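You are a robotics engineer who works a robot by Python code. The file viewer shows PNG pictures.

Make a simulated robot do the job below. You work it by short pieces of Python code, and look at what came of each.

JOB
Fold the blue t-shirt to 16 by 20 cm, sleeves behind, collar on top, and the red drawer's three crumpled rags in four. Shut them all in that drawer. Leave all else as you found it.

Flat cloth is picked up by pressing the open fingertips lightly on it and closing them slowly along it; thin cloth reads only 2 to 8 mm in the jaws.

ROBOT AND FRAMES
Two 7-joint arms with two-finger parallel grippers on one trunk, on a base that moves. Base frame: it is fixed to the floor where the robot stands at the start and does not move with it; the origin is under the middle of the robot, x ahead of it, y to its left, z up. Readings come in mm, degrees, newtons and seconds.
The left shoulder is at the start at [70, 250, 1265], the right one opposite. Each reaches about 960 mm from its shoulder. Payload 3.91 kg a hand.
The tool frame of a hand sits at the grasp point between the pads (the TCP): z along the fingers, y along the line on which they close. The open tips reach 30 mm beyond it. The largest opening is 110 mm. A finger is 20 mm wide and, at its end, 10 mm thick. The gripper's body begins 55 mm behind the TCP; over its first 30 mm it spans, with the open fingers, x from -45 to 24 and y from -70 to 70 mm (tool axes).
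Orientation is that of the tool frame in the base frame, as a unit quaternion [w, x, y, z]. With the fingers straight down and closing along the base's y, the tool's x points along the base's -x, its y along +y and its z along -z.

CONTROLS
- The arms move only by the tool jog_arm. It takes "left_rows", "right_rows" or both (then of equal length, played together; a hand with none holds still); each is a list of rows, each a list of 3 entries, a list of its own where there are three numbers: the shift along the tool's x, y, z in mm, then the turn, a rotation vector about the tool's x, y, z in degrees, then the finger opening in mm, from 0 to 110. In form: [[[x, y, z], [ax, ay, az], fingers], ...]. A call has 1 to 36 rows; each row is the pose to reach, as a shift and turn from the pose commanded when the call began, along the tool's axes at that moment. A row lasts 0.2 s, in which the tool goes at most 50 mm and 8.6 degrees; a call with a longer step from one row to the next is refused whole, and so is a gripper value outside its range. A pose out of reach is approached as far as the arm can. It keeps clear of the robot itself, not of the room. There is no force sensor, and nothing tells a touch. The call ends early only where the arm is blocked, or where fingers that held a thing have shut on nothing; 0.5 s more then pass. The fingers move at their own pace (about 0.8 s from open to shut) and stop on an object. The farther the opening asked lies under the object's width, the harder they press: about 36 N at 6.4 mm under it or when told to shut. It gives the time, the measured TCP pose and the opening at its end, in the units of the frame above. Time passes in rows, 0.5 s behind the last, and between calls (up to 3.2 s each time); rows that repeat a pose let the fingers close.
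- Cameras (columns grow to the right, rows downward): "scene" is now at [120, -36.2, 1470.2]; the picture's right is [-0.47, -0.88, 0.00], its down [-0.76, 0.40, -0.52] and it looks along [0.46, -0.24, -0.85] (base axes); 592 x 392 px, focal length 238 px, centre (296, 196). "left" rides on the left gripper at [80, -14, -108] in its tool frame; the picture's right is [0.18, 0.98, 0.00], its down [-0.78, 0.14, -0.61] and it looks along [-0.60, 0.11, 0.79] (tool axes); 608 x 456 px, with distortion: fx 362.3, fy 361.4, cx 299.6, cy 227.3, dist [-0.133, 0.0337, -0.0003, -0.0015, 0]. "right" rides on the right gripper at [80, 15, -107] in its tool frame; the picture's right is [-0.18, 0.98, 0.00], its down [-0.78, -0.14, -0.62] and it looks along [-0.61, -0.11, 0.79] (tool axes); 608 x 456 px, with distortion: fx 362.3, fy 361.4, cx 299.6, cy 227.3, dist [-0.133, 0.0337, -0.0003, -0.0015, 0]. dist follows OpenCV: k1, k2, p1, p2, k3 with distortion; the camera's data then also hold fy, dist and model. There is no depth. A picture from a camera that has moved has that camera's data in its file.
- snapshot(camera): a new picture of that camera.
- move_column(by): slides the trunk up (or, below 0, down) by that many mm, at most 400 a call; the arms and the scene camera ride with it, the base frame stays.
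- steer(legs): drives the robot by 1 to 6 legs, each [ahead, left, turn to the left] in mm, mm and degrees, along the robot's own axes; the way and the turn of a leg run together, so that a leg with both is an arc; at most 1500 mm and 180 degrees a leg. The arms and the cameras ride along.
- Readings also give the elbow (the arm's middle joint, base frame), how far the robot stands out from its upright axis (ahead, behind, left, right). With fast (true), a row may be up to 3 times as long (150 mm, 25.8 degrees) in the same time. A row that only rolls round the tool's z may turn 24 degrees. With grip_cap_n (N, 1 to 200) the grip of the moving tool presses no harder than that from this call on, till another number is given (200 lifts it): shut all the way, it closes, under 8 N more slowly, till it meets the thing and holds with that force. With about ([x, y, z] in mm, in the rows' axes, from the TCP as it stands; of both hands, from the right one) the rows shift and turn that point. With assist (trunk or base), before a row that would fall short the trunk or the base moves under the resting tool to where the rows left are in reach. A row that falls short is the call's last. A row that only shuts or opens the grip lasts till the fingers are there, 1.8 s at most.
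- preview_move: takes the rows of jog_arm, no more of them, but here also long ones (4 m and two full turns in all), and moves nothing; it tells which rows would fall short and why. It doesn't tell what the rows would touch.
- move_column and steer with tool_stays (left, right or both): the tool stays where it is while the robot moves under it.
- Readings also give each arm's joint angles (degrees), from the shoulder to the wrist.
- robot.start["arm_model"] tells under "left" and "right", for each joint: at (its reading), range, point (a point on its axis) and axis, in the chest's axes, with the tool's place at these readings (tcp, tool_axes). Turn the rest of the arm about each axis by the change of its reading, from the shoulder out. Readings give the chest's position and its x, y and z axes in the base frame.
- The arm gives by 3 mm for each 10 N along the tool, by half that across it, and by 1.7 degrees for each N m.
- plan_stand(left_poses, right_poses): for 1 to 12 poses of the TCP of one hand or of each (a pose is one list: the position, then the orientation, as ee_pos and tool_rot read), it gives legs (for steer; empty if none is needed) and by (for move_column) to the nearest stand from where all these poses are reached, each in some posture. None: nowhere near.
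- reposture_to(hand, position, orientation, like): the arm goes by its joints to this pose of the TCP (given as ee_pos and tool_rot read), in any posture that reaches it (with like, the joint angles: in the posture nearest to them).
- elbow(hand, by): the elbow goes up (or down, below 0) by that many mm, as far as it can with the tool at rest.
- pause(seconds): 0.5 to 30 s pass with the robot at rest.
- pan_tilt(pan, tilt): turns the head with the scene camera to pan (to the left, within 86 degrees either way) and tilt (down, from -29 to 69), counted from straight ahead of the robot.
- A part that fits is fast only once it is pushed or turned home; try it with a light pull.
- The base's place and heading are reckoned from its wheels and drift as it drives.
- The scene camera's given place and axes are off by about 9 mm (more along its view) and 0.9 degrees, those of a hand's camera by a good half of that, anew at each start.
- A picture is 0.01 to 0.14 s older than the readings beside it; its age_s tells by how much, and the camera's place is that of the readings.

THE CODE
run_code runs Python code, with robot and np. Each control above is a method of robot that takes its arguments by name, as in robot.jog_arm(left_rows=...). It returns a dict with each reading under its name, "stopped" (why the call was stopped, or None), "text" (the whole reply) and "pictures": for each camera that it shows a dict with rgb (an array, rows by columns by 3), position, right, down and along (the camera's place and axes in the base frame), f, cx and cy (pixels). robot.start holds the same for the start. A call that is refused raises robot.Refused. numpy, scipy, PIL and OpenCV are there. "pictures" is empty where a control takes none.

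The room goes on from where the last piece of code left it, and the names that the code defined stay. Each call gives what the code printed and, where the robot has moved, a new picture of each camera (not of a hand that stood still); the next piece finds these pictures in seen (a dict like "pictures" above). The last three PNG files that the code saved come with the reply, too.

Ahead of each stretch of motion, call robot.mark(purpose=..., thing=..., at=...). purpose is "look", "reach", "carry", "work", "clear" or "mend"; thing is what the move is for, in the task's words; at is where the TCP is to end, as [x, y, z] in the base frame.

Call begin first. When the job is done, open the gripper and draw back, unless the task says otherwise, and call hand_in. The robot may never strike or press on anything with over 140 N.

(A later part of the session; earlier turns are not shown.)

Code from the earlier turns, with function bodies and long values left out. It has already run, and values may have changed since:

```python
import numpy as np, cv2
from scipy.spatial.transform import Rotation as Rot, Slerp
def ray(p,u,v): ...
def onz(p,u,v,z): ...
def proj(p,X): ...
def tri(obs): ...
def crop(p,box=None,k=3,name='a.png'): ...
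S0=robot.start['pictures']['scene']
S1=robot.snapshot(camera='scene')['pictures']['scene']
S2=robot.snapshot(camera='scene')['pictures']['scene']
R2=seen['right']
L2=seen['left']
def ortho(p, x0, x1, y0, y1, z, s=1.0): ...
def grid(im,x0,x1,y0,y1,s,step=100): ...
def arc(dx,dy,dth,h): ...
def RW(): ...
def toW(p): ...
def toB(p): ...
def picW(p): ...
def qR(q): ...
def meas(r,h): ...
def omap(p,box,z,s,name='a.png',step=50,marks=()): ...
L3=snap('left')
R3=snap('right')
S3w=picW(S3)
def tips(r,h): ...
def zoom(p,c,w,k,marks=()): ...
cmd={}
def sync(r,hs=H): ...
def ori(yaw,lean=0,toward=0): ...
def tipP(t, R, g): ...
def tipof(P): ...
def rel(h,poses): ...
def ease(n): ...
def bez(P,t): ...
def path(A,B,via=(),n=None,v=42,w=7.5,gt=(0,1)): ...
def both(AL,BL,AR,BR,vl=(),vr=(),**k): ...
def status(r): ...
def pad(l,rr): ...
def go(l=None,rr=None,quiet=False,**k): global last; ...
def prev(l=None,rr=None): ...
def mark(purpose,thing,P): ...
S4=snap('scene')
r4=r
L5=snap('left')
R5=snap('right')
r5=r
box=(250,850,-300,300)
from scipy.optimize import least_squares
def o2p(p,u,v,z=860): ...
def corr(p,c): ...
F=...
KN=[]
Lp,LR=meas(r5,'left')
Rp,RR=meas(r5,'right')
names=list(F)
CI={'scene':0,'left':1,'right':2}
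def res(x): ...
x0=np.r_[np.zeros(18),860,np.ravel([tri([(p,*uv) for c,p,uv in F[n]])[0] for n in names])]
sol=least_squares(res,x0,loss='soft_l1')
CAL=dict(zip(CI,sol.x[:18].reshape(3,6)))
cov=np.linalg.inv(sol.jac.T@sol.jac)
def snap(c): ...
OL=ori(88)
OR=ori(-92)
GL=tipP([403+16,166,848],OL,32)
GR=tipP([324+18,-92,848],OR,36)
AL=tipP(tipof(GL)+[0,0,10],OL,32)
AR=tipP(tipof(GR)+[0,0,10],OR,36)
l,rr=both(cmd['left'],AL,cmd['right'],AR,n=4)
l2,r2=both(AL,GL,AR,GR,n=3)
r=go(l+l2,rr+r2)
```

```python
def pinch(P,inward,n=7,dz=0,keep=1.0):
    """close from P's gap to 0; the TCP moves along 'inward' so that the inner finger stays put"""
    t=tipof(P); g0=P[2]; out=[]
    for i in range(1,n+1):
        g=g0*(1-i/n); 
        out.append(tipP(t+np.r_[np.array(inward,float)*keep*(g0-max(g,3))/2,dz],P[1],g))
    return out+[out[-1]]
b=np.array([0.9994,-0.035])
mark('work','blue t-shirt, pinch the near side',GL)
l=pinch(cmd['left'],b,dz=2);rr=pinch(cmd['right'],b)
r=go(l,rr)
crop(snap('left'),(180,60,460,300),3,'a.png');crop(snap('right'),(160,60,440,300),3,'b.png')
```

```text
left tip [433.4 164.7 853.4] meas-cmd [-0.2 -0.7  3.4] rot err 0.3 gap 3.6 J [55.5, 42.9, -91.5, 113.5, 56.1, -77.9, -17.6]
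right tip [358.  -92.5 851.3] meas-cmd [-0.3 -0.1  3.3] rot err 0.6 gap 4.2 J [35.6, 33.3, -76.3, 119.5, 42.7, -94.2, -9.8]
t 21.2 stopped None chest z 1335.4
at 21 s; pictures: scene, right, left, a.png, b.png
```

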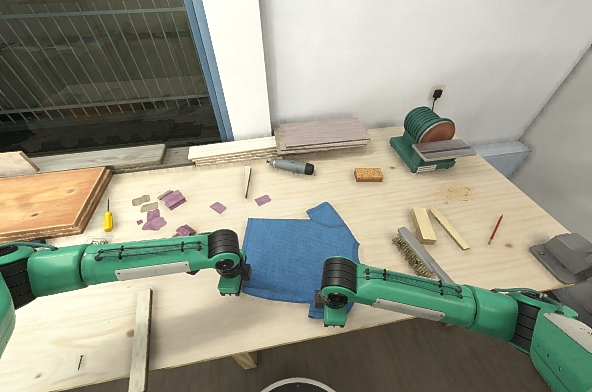

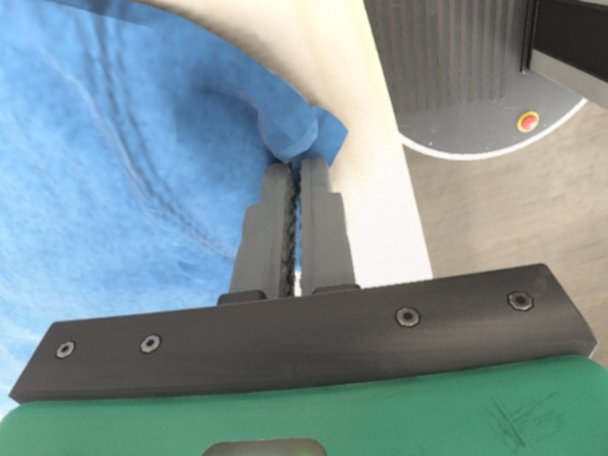

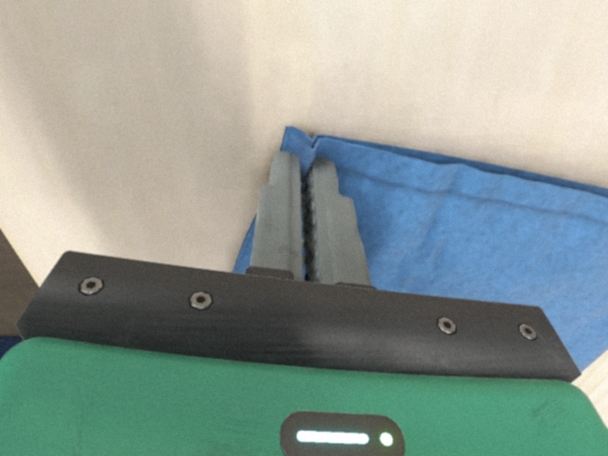

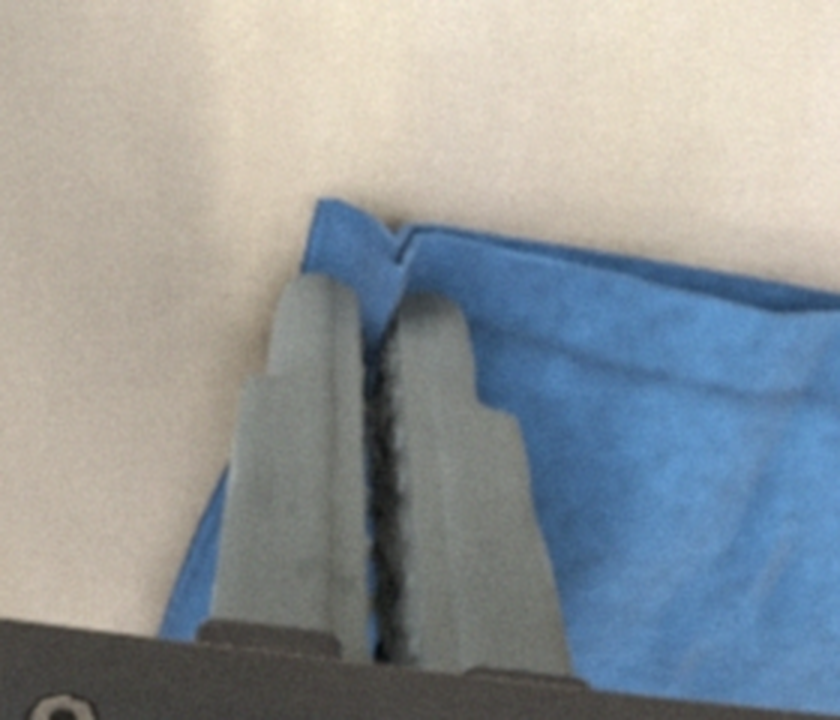

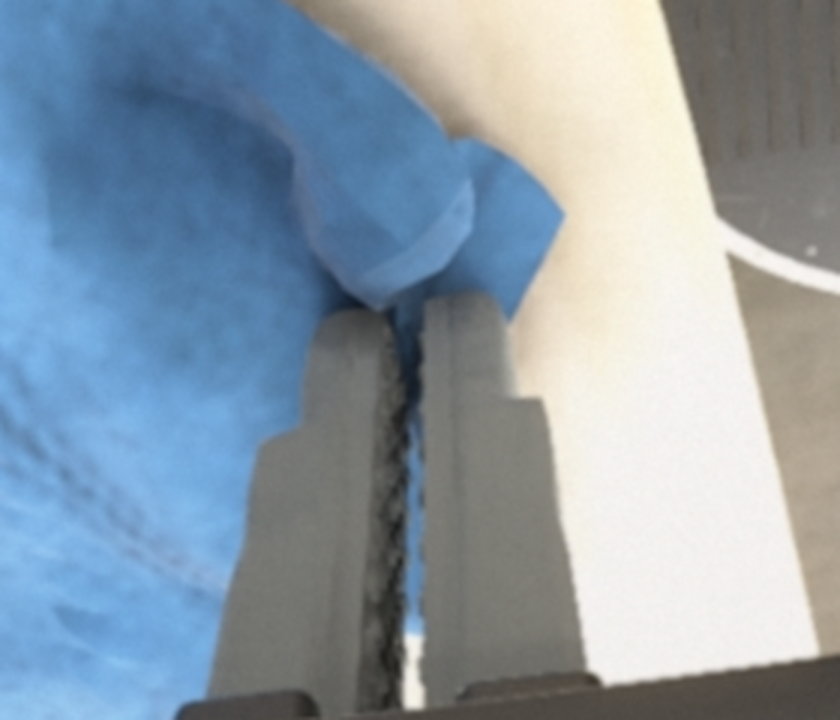

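```python
def foldarc(P,end,Rend,h,n):
    t0=tipof(P); end=np.array(end,float); dR=(P[1].inv()*Rend).as_rotvec(); out=[]
    for e in ease(n):
        a=np.pi*e; s=0.5*(1-np.cos(a))*0.6+0.4*e
        t=t0+(end-t0)*s+[0,0,h*np.sin(a)]
        out.append(tipP(t,P[1]*Rot.from_rotvec(dR*e),P[2]))
    return out
EL=[507,162,864];ER=[566,-99,865]
l=foldarc(cmd['left'],EL,ori(88,25,-2),28,14);rr=foldarc(cmd['right'],ER,ori(-92,25,-2),72,14)
print(prev(l,rr))
mark('work','blue t-shirt, fold the near side in',l[-1])
r=go(l,rr)
S=snap('scene');box=(250,850,-300,300);omap(S,box,853,1.5,'a.png')
```

```text
every row is in reach
left tip [507.7 161.8 863.8] meas-cmd [ 0.7 -0.2 -0.2] rot err 0.1 gap 3.6 J [61.2, 31.2, -87.2, 83.6, 86.1, -91.0, -39.4]
right tip [566.4 -97.7 864.6] meas-cmd [ 0.5  1.2 -0.5] rot err 0.4 gap 4.1 J [54.4, 17.3, -69.4, 67.2, 74.3, -101.0, -42.0]
t 24.4 stopped None chest z 1334.7
at 24 s; pictures: scene, right, left, a.png
```

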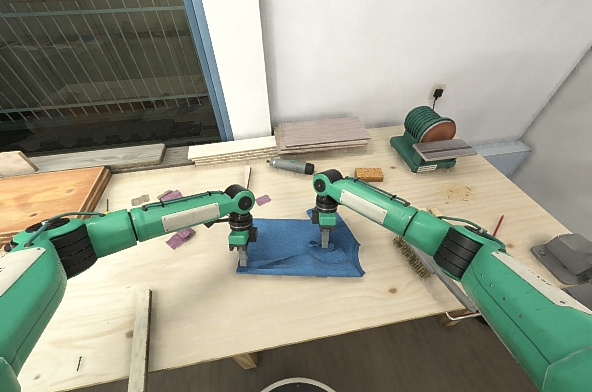

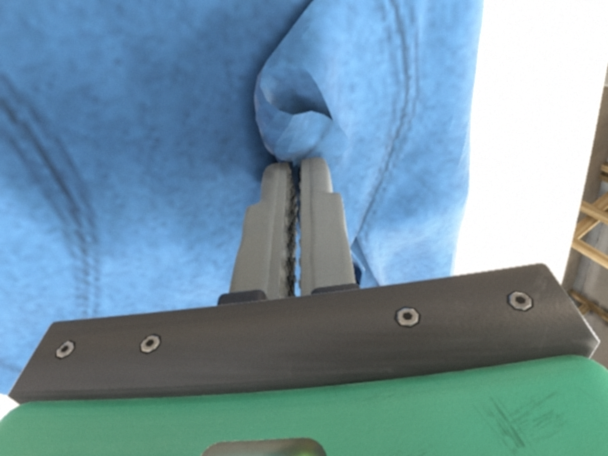

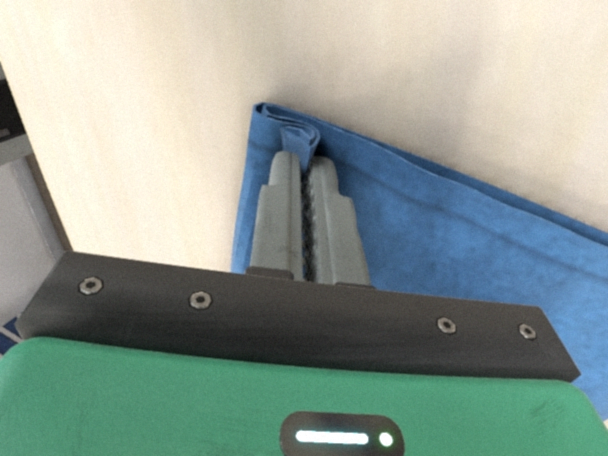

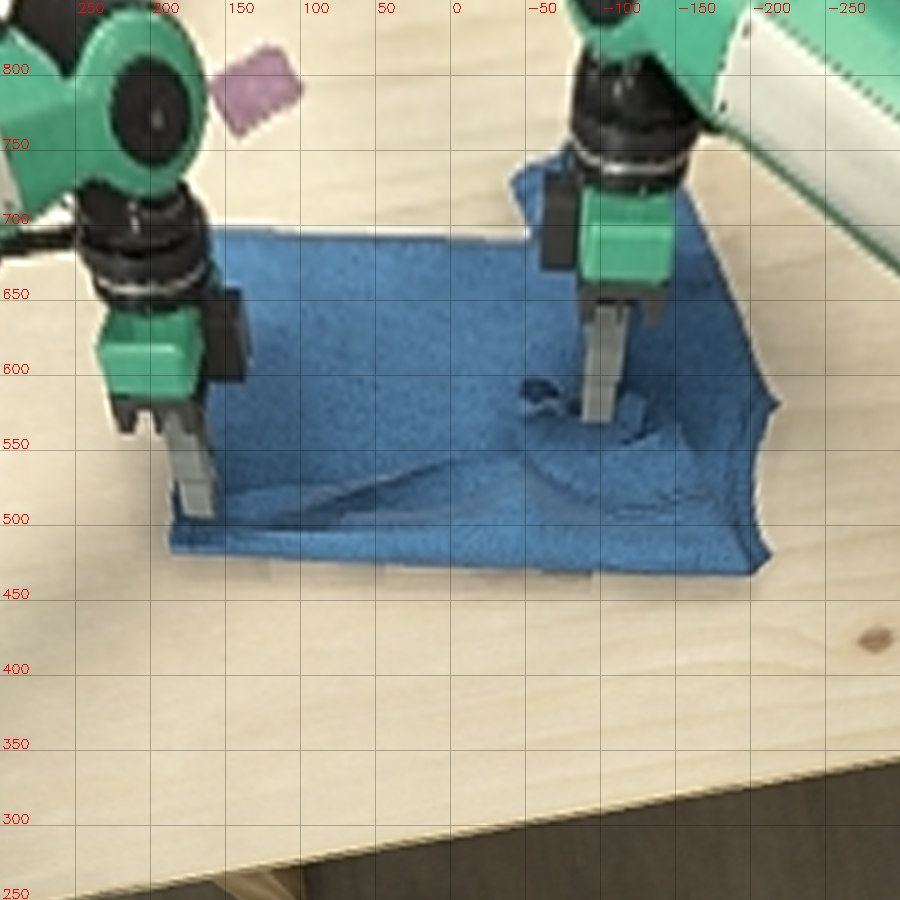

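```python
L=snap('left');R=snap('right')
box=(400,750,-260,260)
omap(L,box,854,2.5,'a.png',step=20);omap(R,box,854,2.5,'b.png',step=20);omap(S,box,854,2.5,'c.png',step=20)
```

```text
at 24 s; pictures: a.png, b.png, c.png
```

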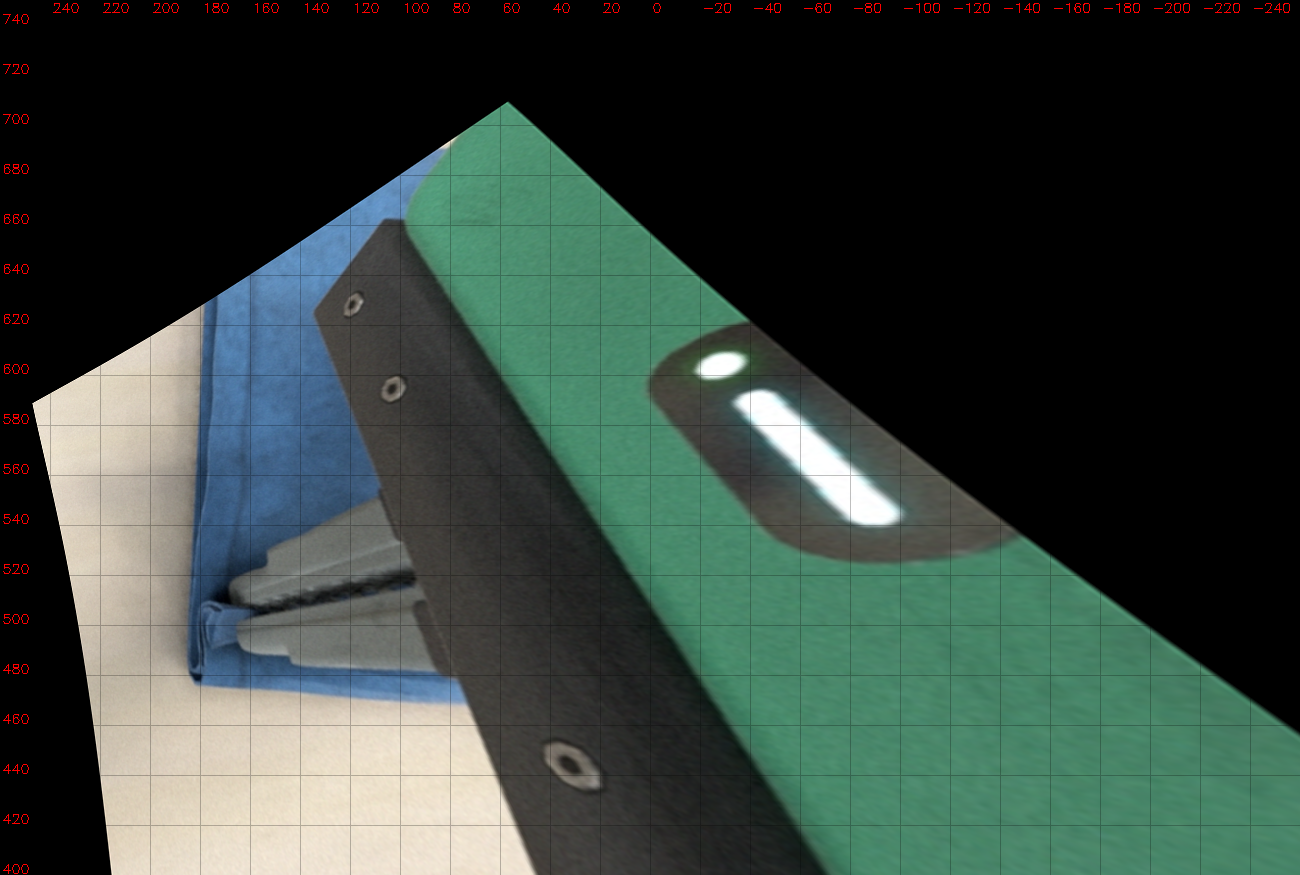

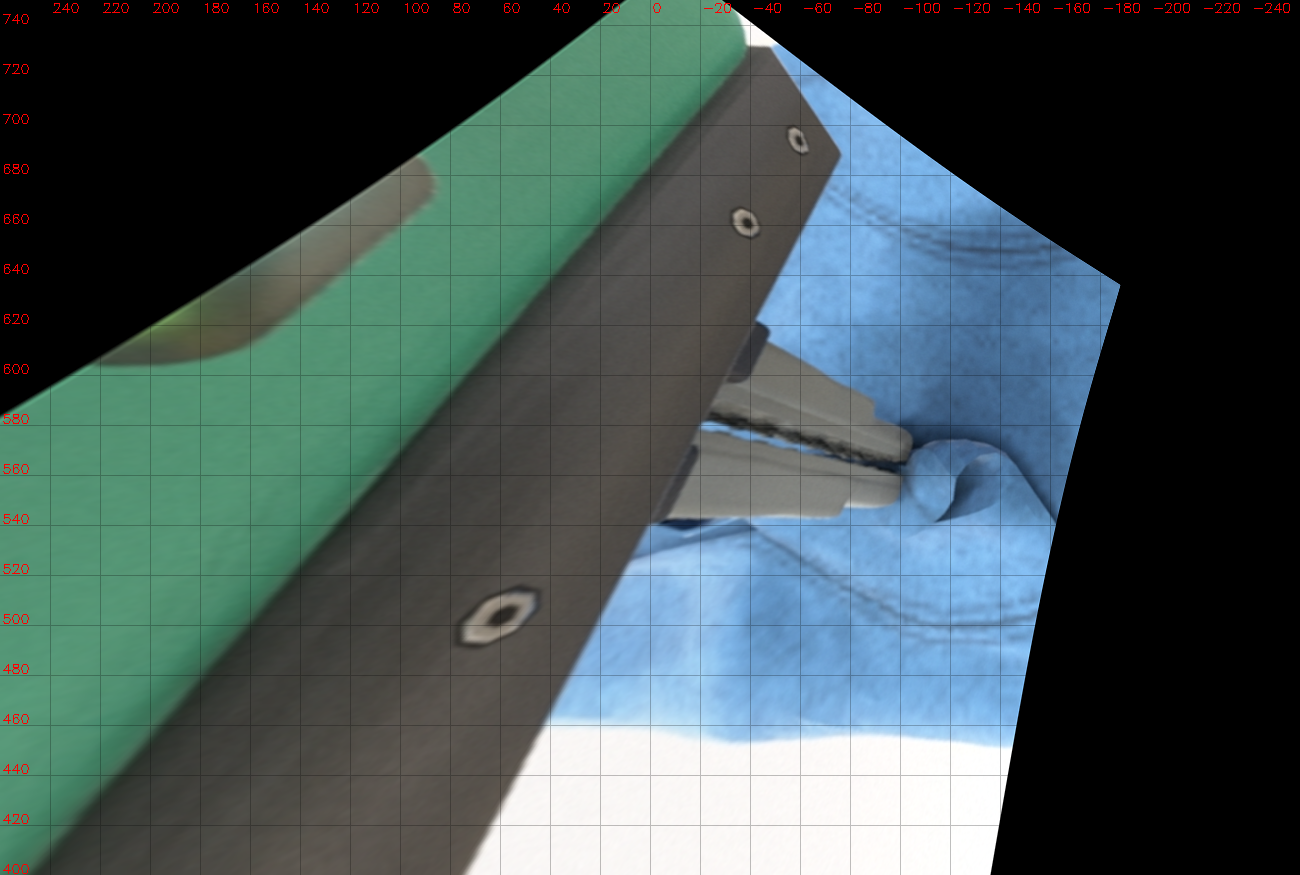

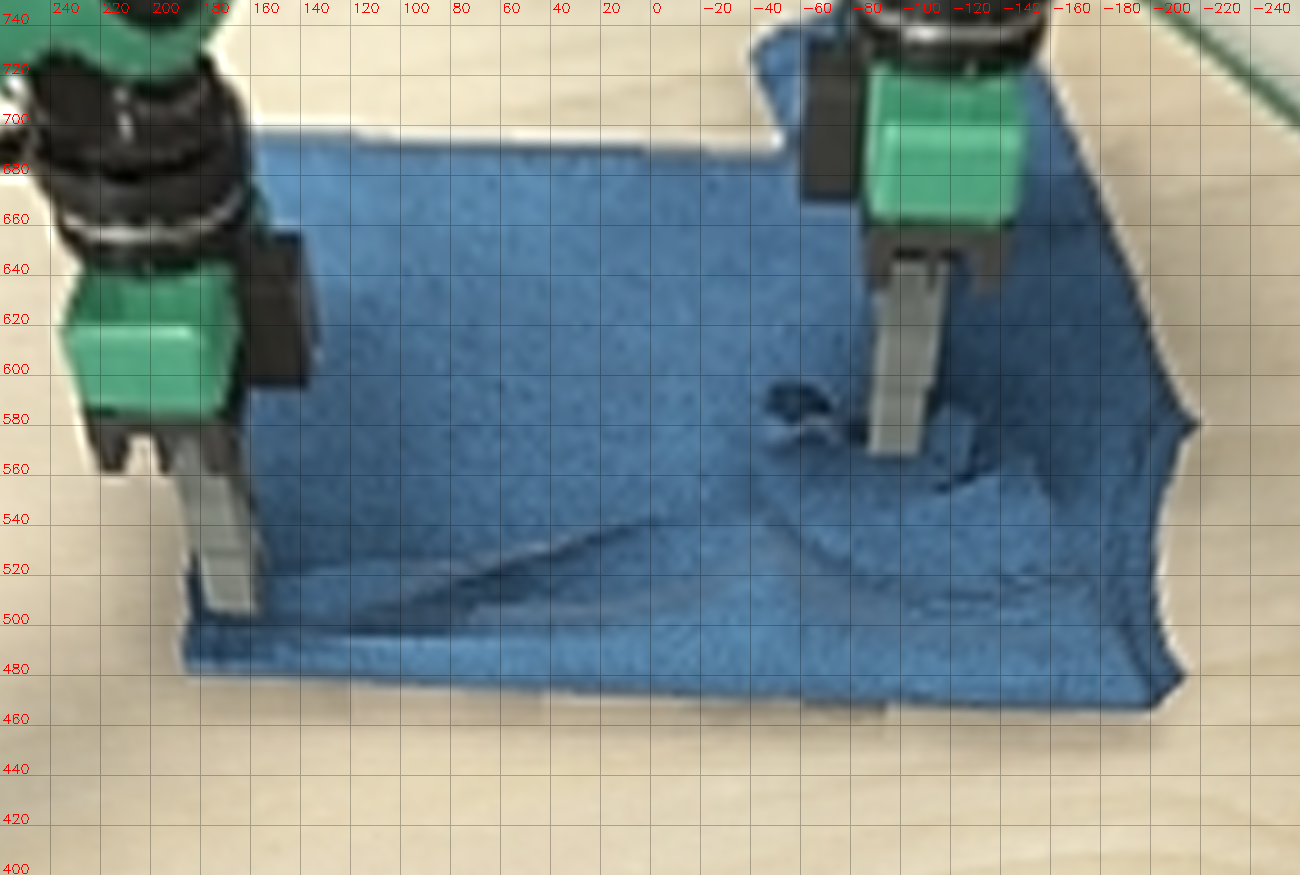

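```python
cl,cr=cmd['left'],cmd['right']
A1=tipP(tipof(cl)+[-15,0,4],cl[1],0);B1=tipP(tipof(cr)+[-14,0,4],cr[1],0)
l,rr=both(cl,A1,cr,B1,n=3)
A2=tipP(tipof(A1)+[4,0,7],cl[1],32);B2=tipP(tipof(B1)+[4,0,7],cr[1],36)
l2,r2=both(A1,A2,B1,B2,n=3)
A3=tipP([640,158,935],OL,32);B3=tipP([680,-100,935],OR,36)
l3,r3=both(A2,A3,B2,B3,vl=[tipof(A2)+[25,0,60]],vr=[tipof(B2)+[25,0,60]])
print(prev(l+l2+l3,rr+r2+r3))
mark('clear','blue t-shirt, near side',A3)
r=go(l+l2+l3,rr+r2+r3)
S=snap('scene');L=snap('left');R=snap('right')
box=(400,850,-260,260)
omap(L,box,853,2.5,'a.png',step=20);omap(R,box,853,2.5,'b.png',step=20);omap(S,box,853,2.5,'c.png',step=20)
```

```text
every row is in reach
left tip [641.3 158.6 935.1] meas-cmd [1.3 0.6 0.1] rot err 0.2 gap 32.3 J [69.2, 30.7, -84.6, 83.1, 72.5, -82.5, -39.2]
right tip [680.6 -99.  935.6] meas-cmd [0.6 0.9 0.6] rot err 0.4 gap 35.9 J [62.4, 18.6, -69.7, 70.7, 61.9, -90.4, -41.1]
t 27.2 stopped None chest z 1335.2
at 27 s; pictures: scene, right, left, a.png, b.png, c.png
```

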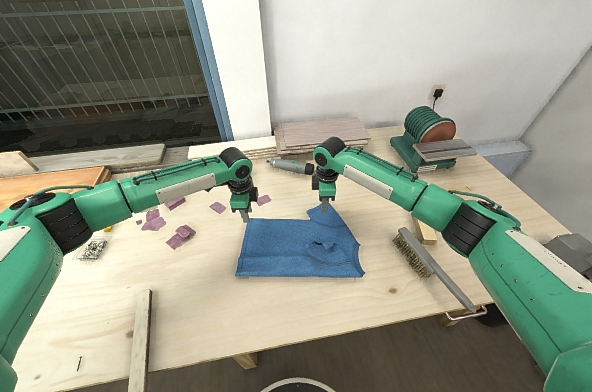

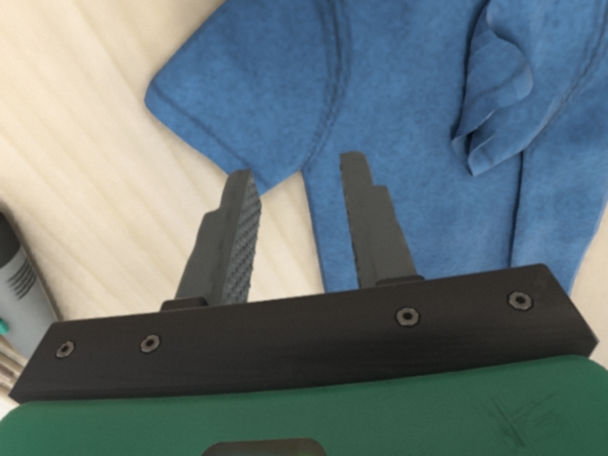

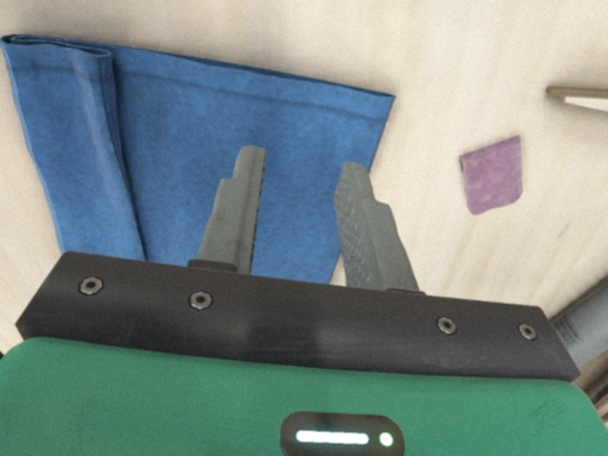

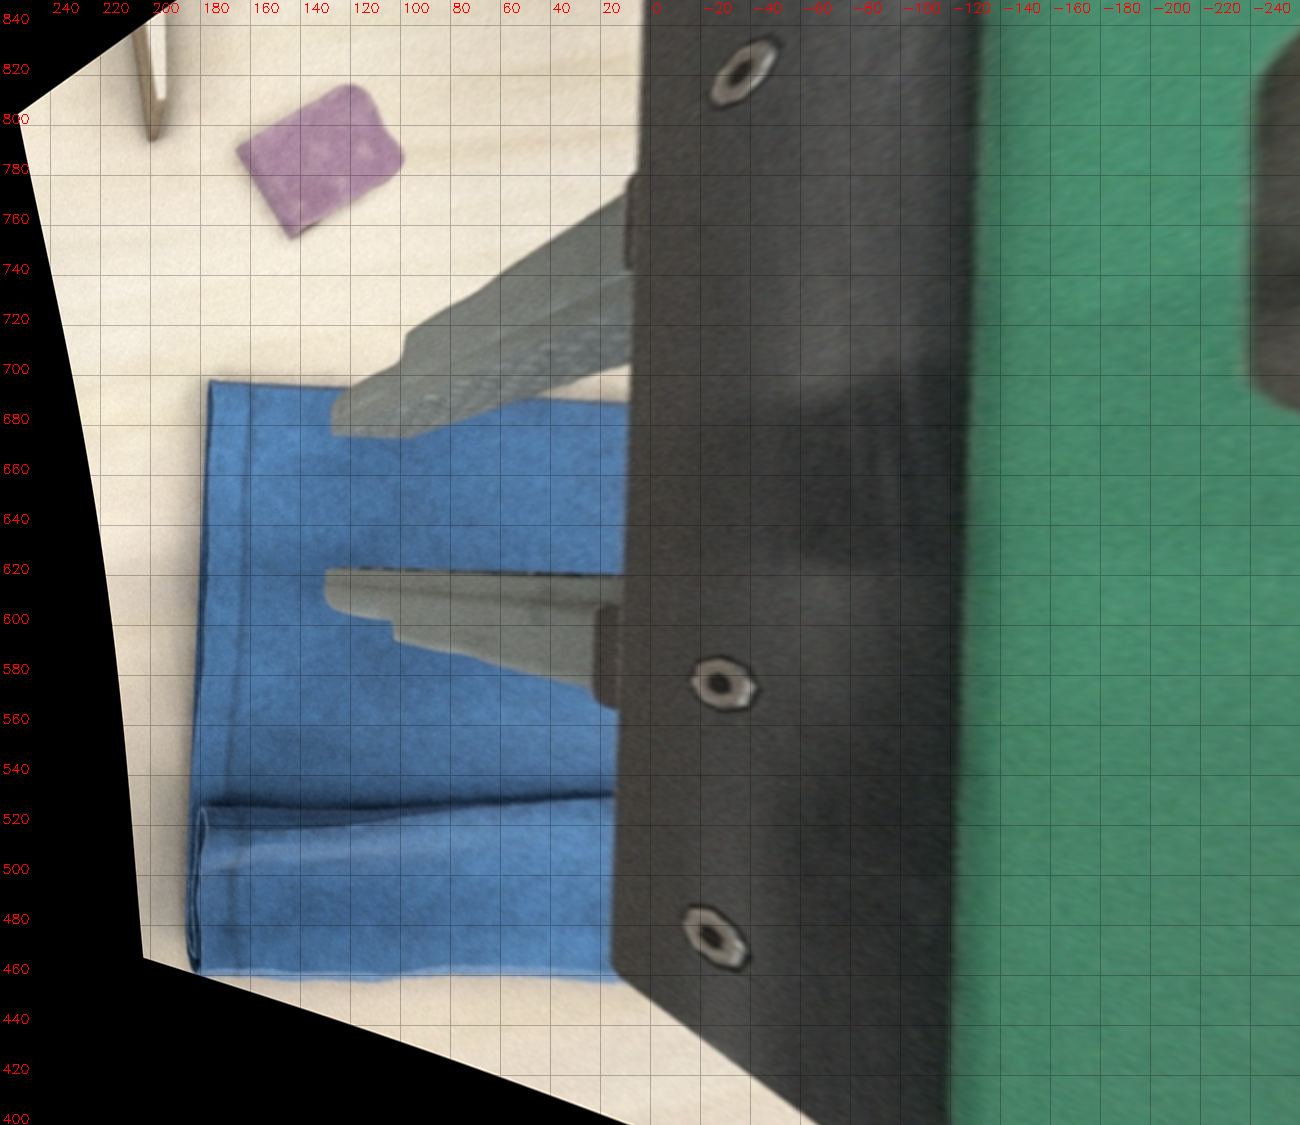

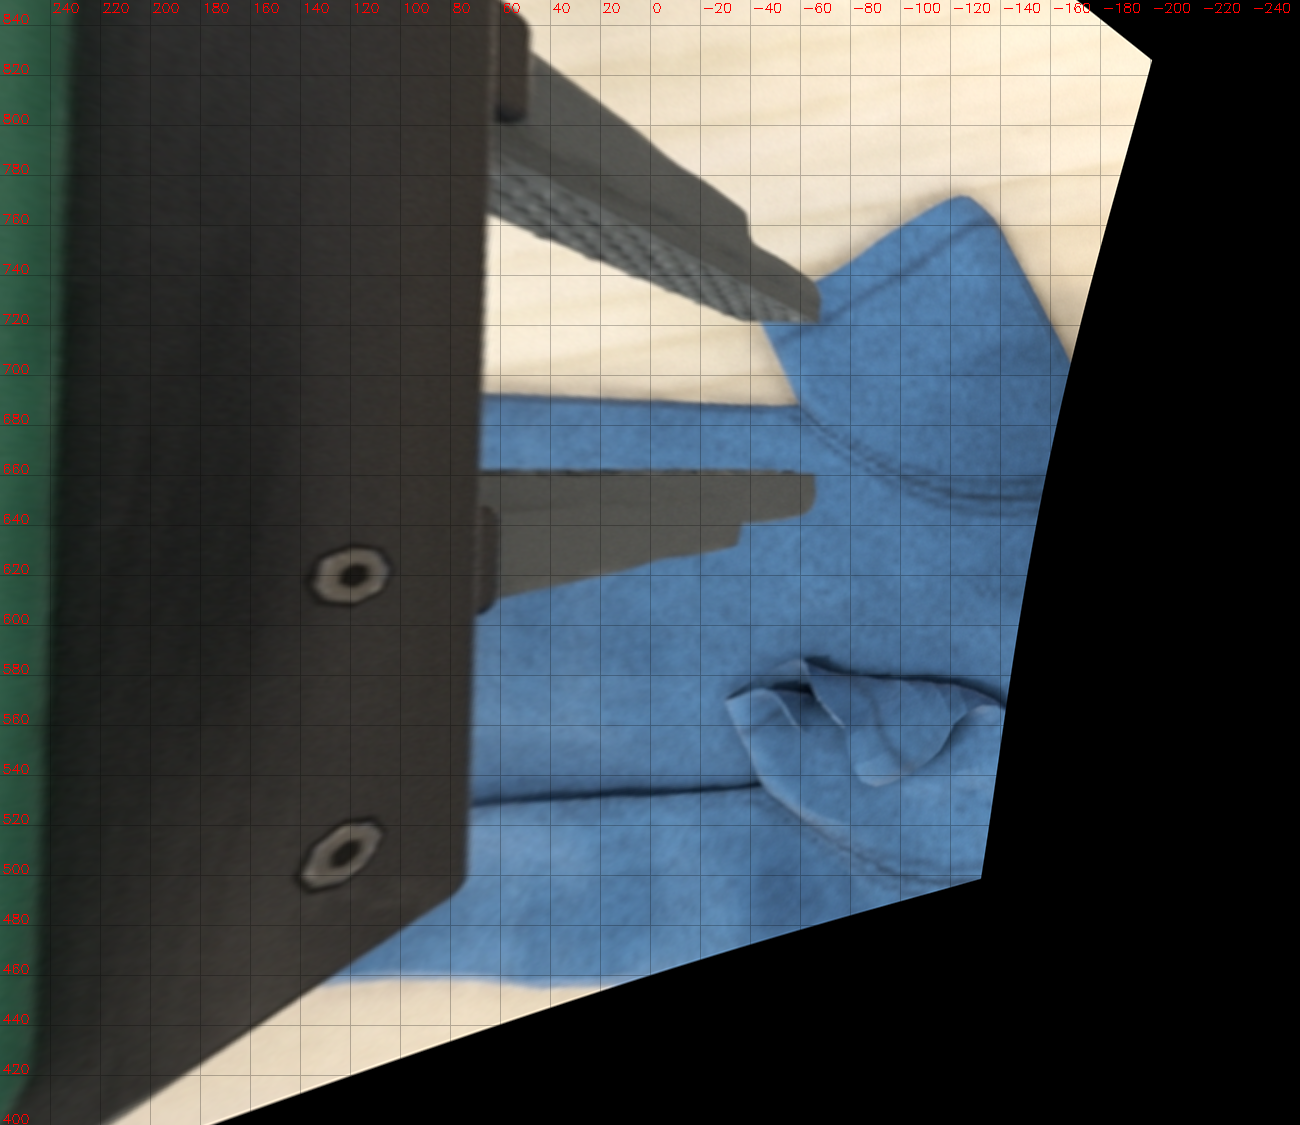

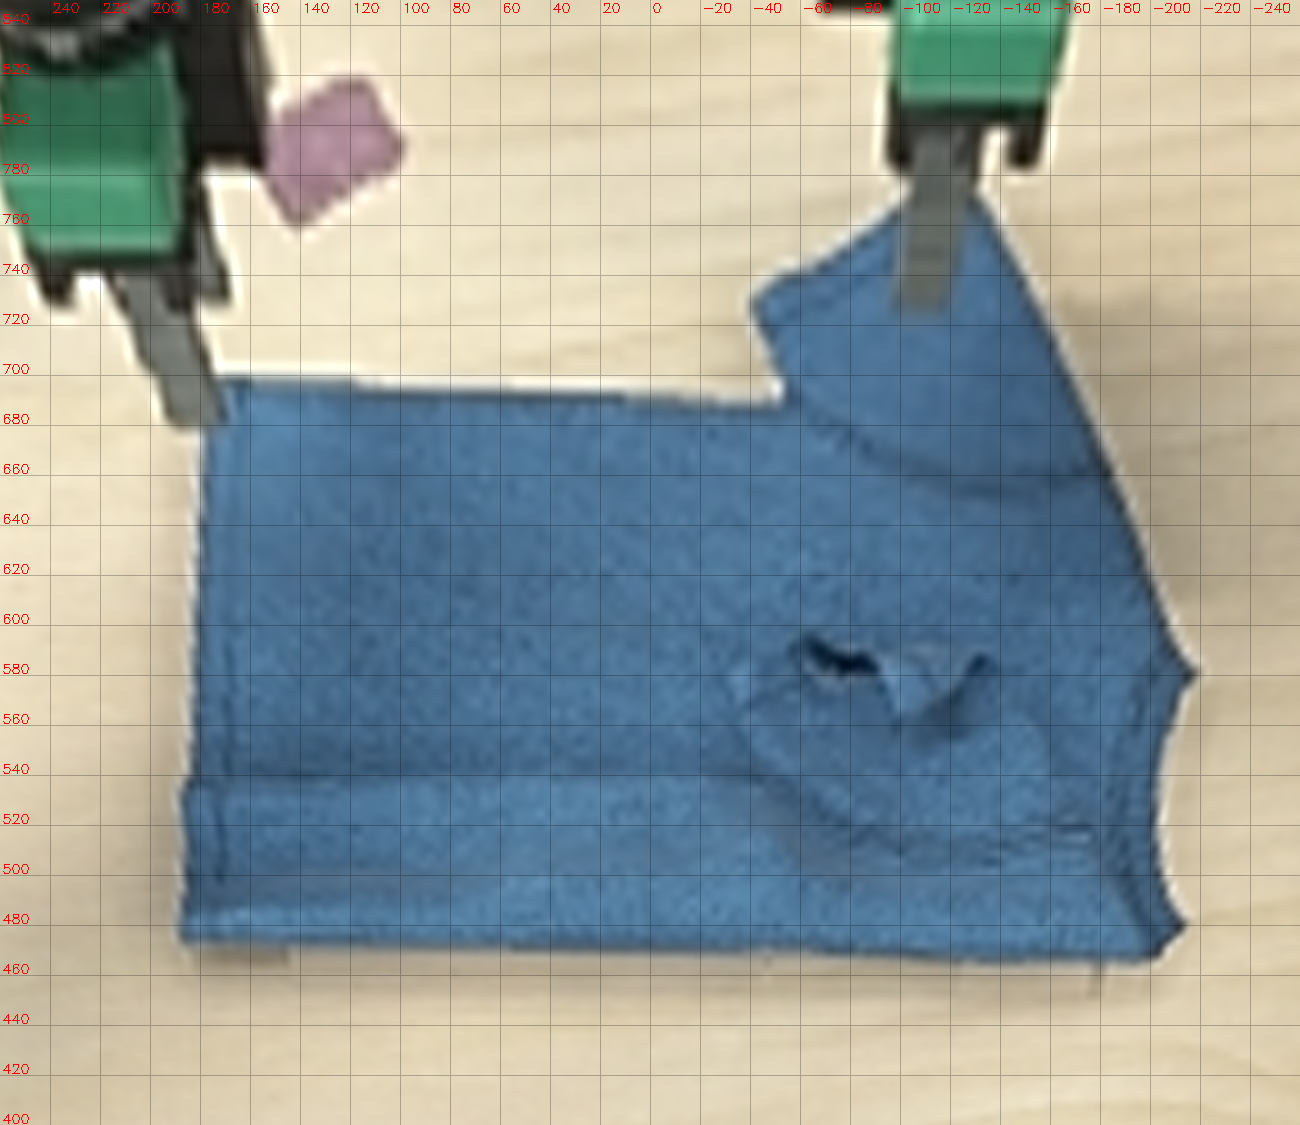

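```python
GL=tipP([692-15,157,849.5],OL,31);GR=tipP([763-15,-114,848.5],OR,31)
mark('reach','blue t-shirt, far side and sleeve',GL)
AL=tipP(tipof(GL)+[0,0,10],OL,31);AR=tipP(tipof(GR)+[0,0,10],OR,31)
l,rr=both(cmd['left'],AL,cmd['right'],AR,vl=[tipof(AL)+[0,0,45]],vr=[tipof(AR)+[0,0,45]],n=5)
l2,r2=both(AL,GL,AR,GR,n=2)
print(prev(l+l2,rr+r2))
r=go(l+l2,rr+r2)
```

```text
every row is in reach
left tip [678.3 157.  854.4] meas-cmd [ 1.5 -0.1  4.9] rot err 0.3 gap 31.5 J [65.1, 23.5, -86.4, 66.0, 71.4, -75.1, -47.7]
right tip [ 748.6 -111.9  851.1] meas-cmd [0.5 1.9 2.6] rot err 0.6 gap 29.9 J [62.5, 6.8, -69.7, 38.9, 60.3, -78.3, -58.4]
t 29.3 stopped None chest z 1334.2
at 29 s; pictures: scene, right, left
```

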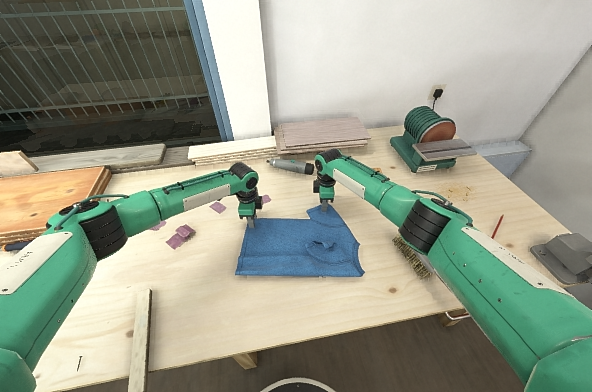

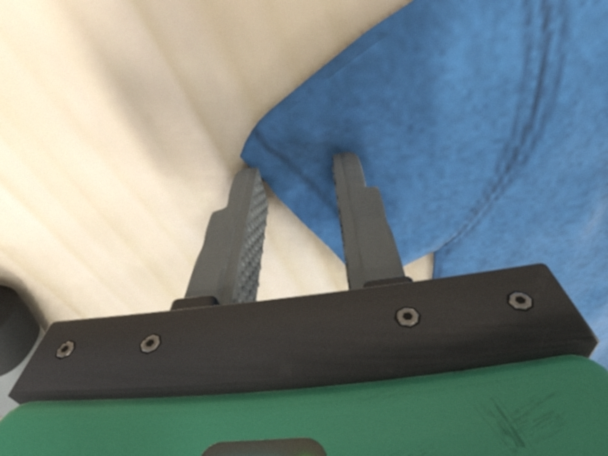

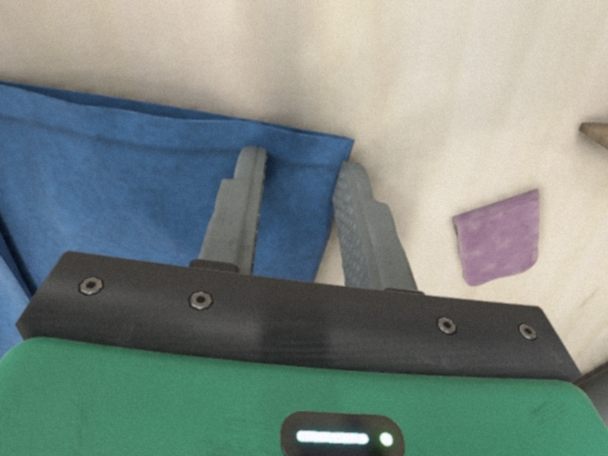

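```python
mark('work','blue t-shirt, pinch the far side',GL)
l=pinch(cmd['left'],-b,dz=1.5);rr=pinch(cmd['right'],-b)
r=go(l,rr)
crop(snap('left'),(180,60,460,300),3,'a.png');crop(snap('right'),(160,60,440,300),3,'b.png')
```

```text
left tip [665.2 157.  854.7] meas-cmd [ 2.  -0.3  3.7] rot err 0.5 gap 3.1 J [64.6, 25.5, -86.4, 70.2, 70.3, -74.8, -45.4]
right tip [ 736.  -111.7  851.2] meas-cmd [1.8 1.8 2.7] rot err 0.5 gap 2.7 J [61.2, 9.3, -69.9, 44.8, 59.5, -79.4, -55.2]
t 31.5 stopped None chest z 1334.1
at 32 s; pictures: scene, right, left, a.png, b.png
```

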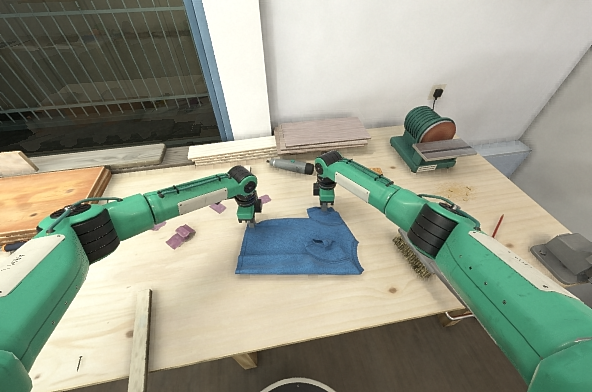

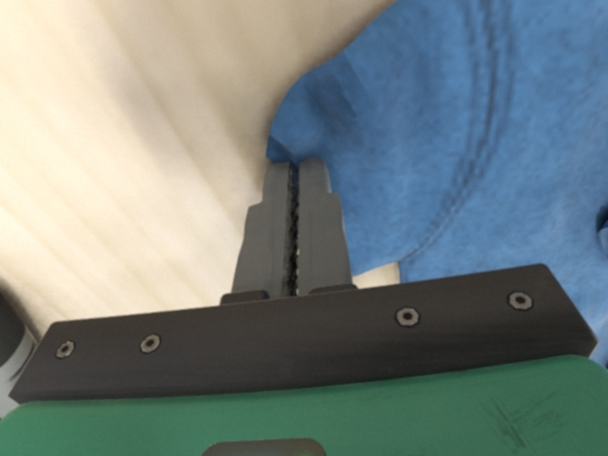

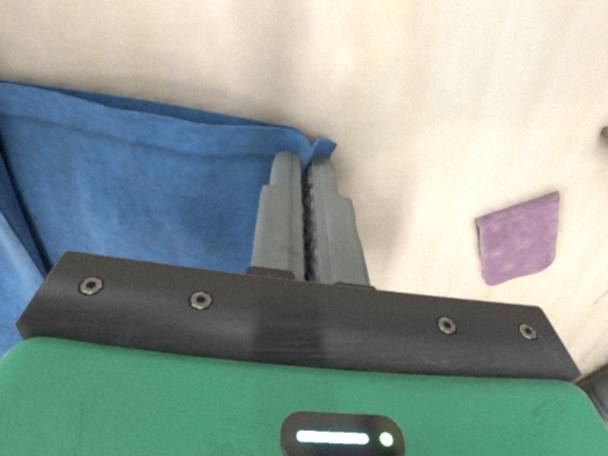

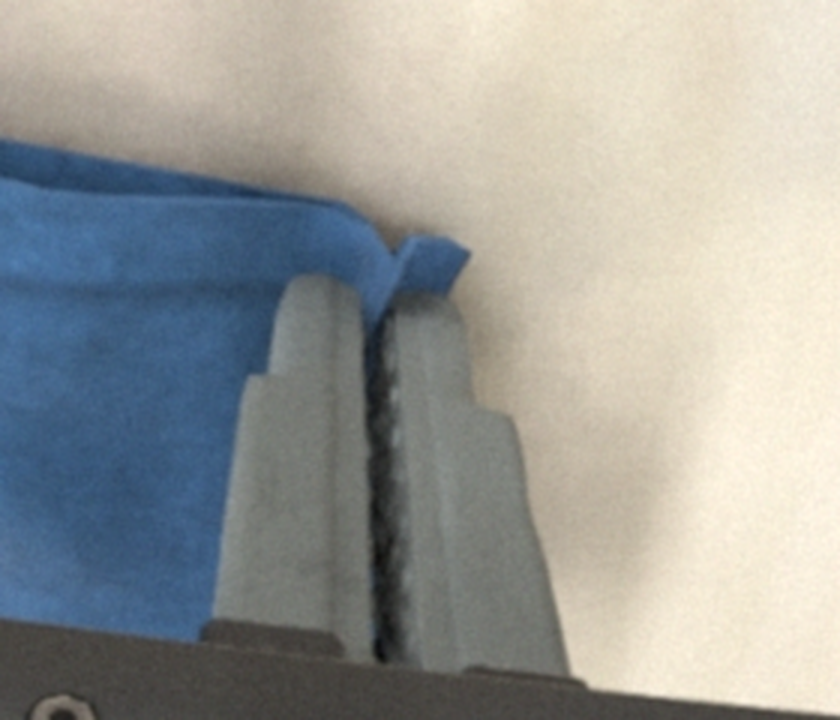

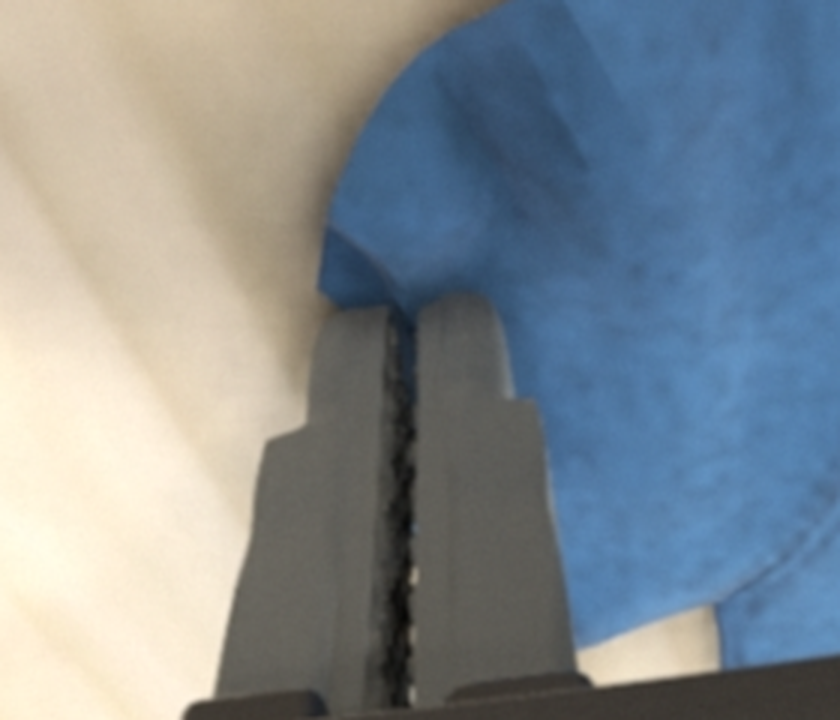

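```python
def foldarc(P,end,Rend,h,n):
    t0=tipof(P); end=np.array(end,float); dR=(P[1].inv()*Rend).as_rotvec(); out=[]
    for e in ease(n):
        s=0.15*0.5*(1-np.cos(np.pi*e))+0.85*e
        t=t0+(end-t0)*s+[0,0,h*np.sin(np.pi*e)]
        out.append(tipP(t,P[1]*Rot.from_rotvec(dR*e),P[2]))
    return out
EL=[604,159,867];ER=[522,-107,878]
l=foldarc(cmd['left'],EL,ori(88,35,178),20,14);rr=foldarc(cmd['right'],ER,ori(-92,35,178),56,14)
print(prev(l,rr))
mark('work','blue t-shirt, fold the far side in',l[-1])
r=go(l,rr)
S=snap('scene');L=snap('left');R=snap('right')
box=(400,750,-260,260)
omap(L,box,858,2.5,'a.png',step=20);omap(R,box,858,2.5,'b.png',step=20);omap(S,box,858,2.5,'c.png',step=20)
```

```text
every row is in reach
left tip [604.5 158.5 866.6] meas-cmd [ 0.4 -0.7 -0.5] rot err 0.4 gap 2.9 J [56.3, 39.3, -91.9, 104.0, 22.1, -64.8, -9.4]
right tip [ 522.5 -106.7  878.7] meas-cmd [0.5 0.2 0.7] rot err 0.4 gap 2.6 J [43.9, 34.8, -83.0, 114.5, 12.8, -81.8, -6.4]
t 34.9 stopped None chest z 1335.1
at 35 s; pictures: scene, right, left, a.png, b.png, c.png
```

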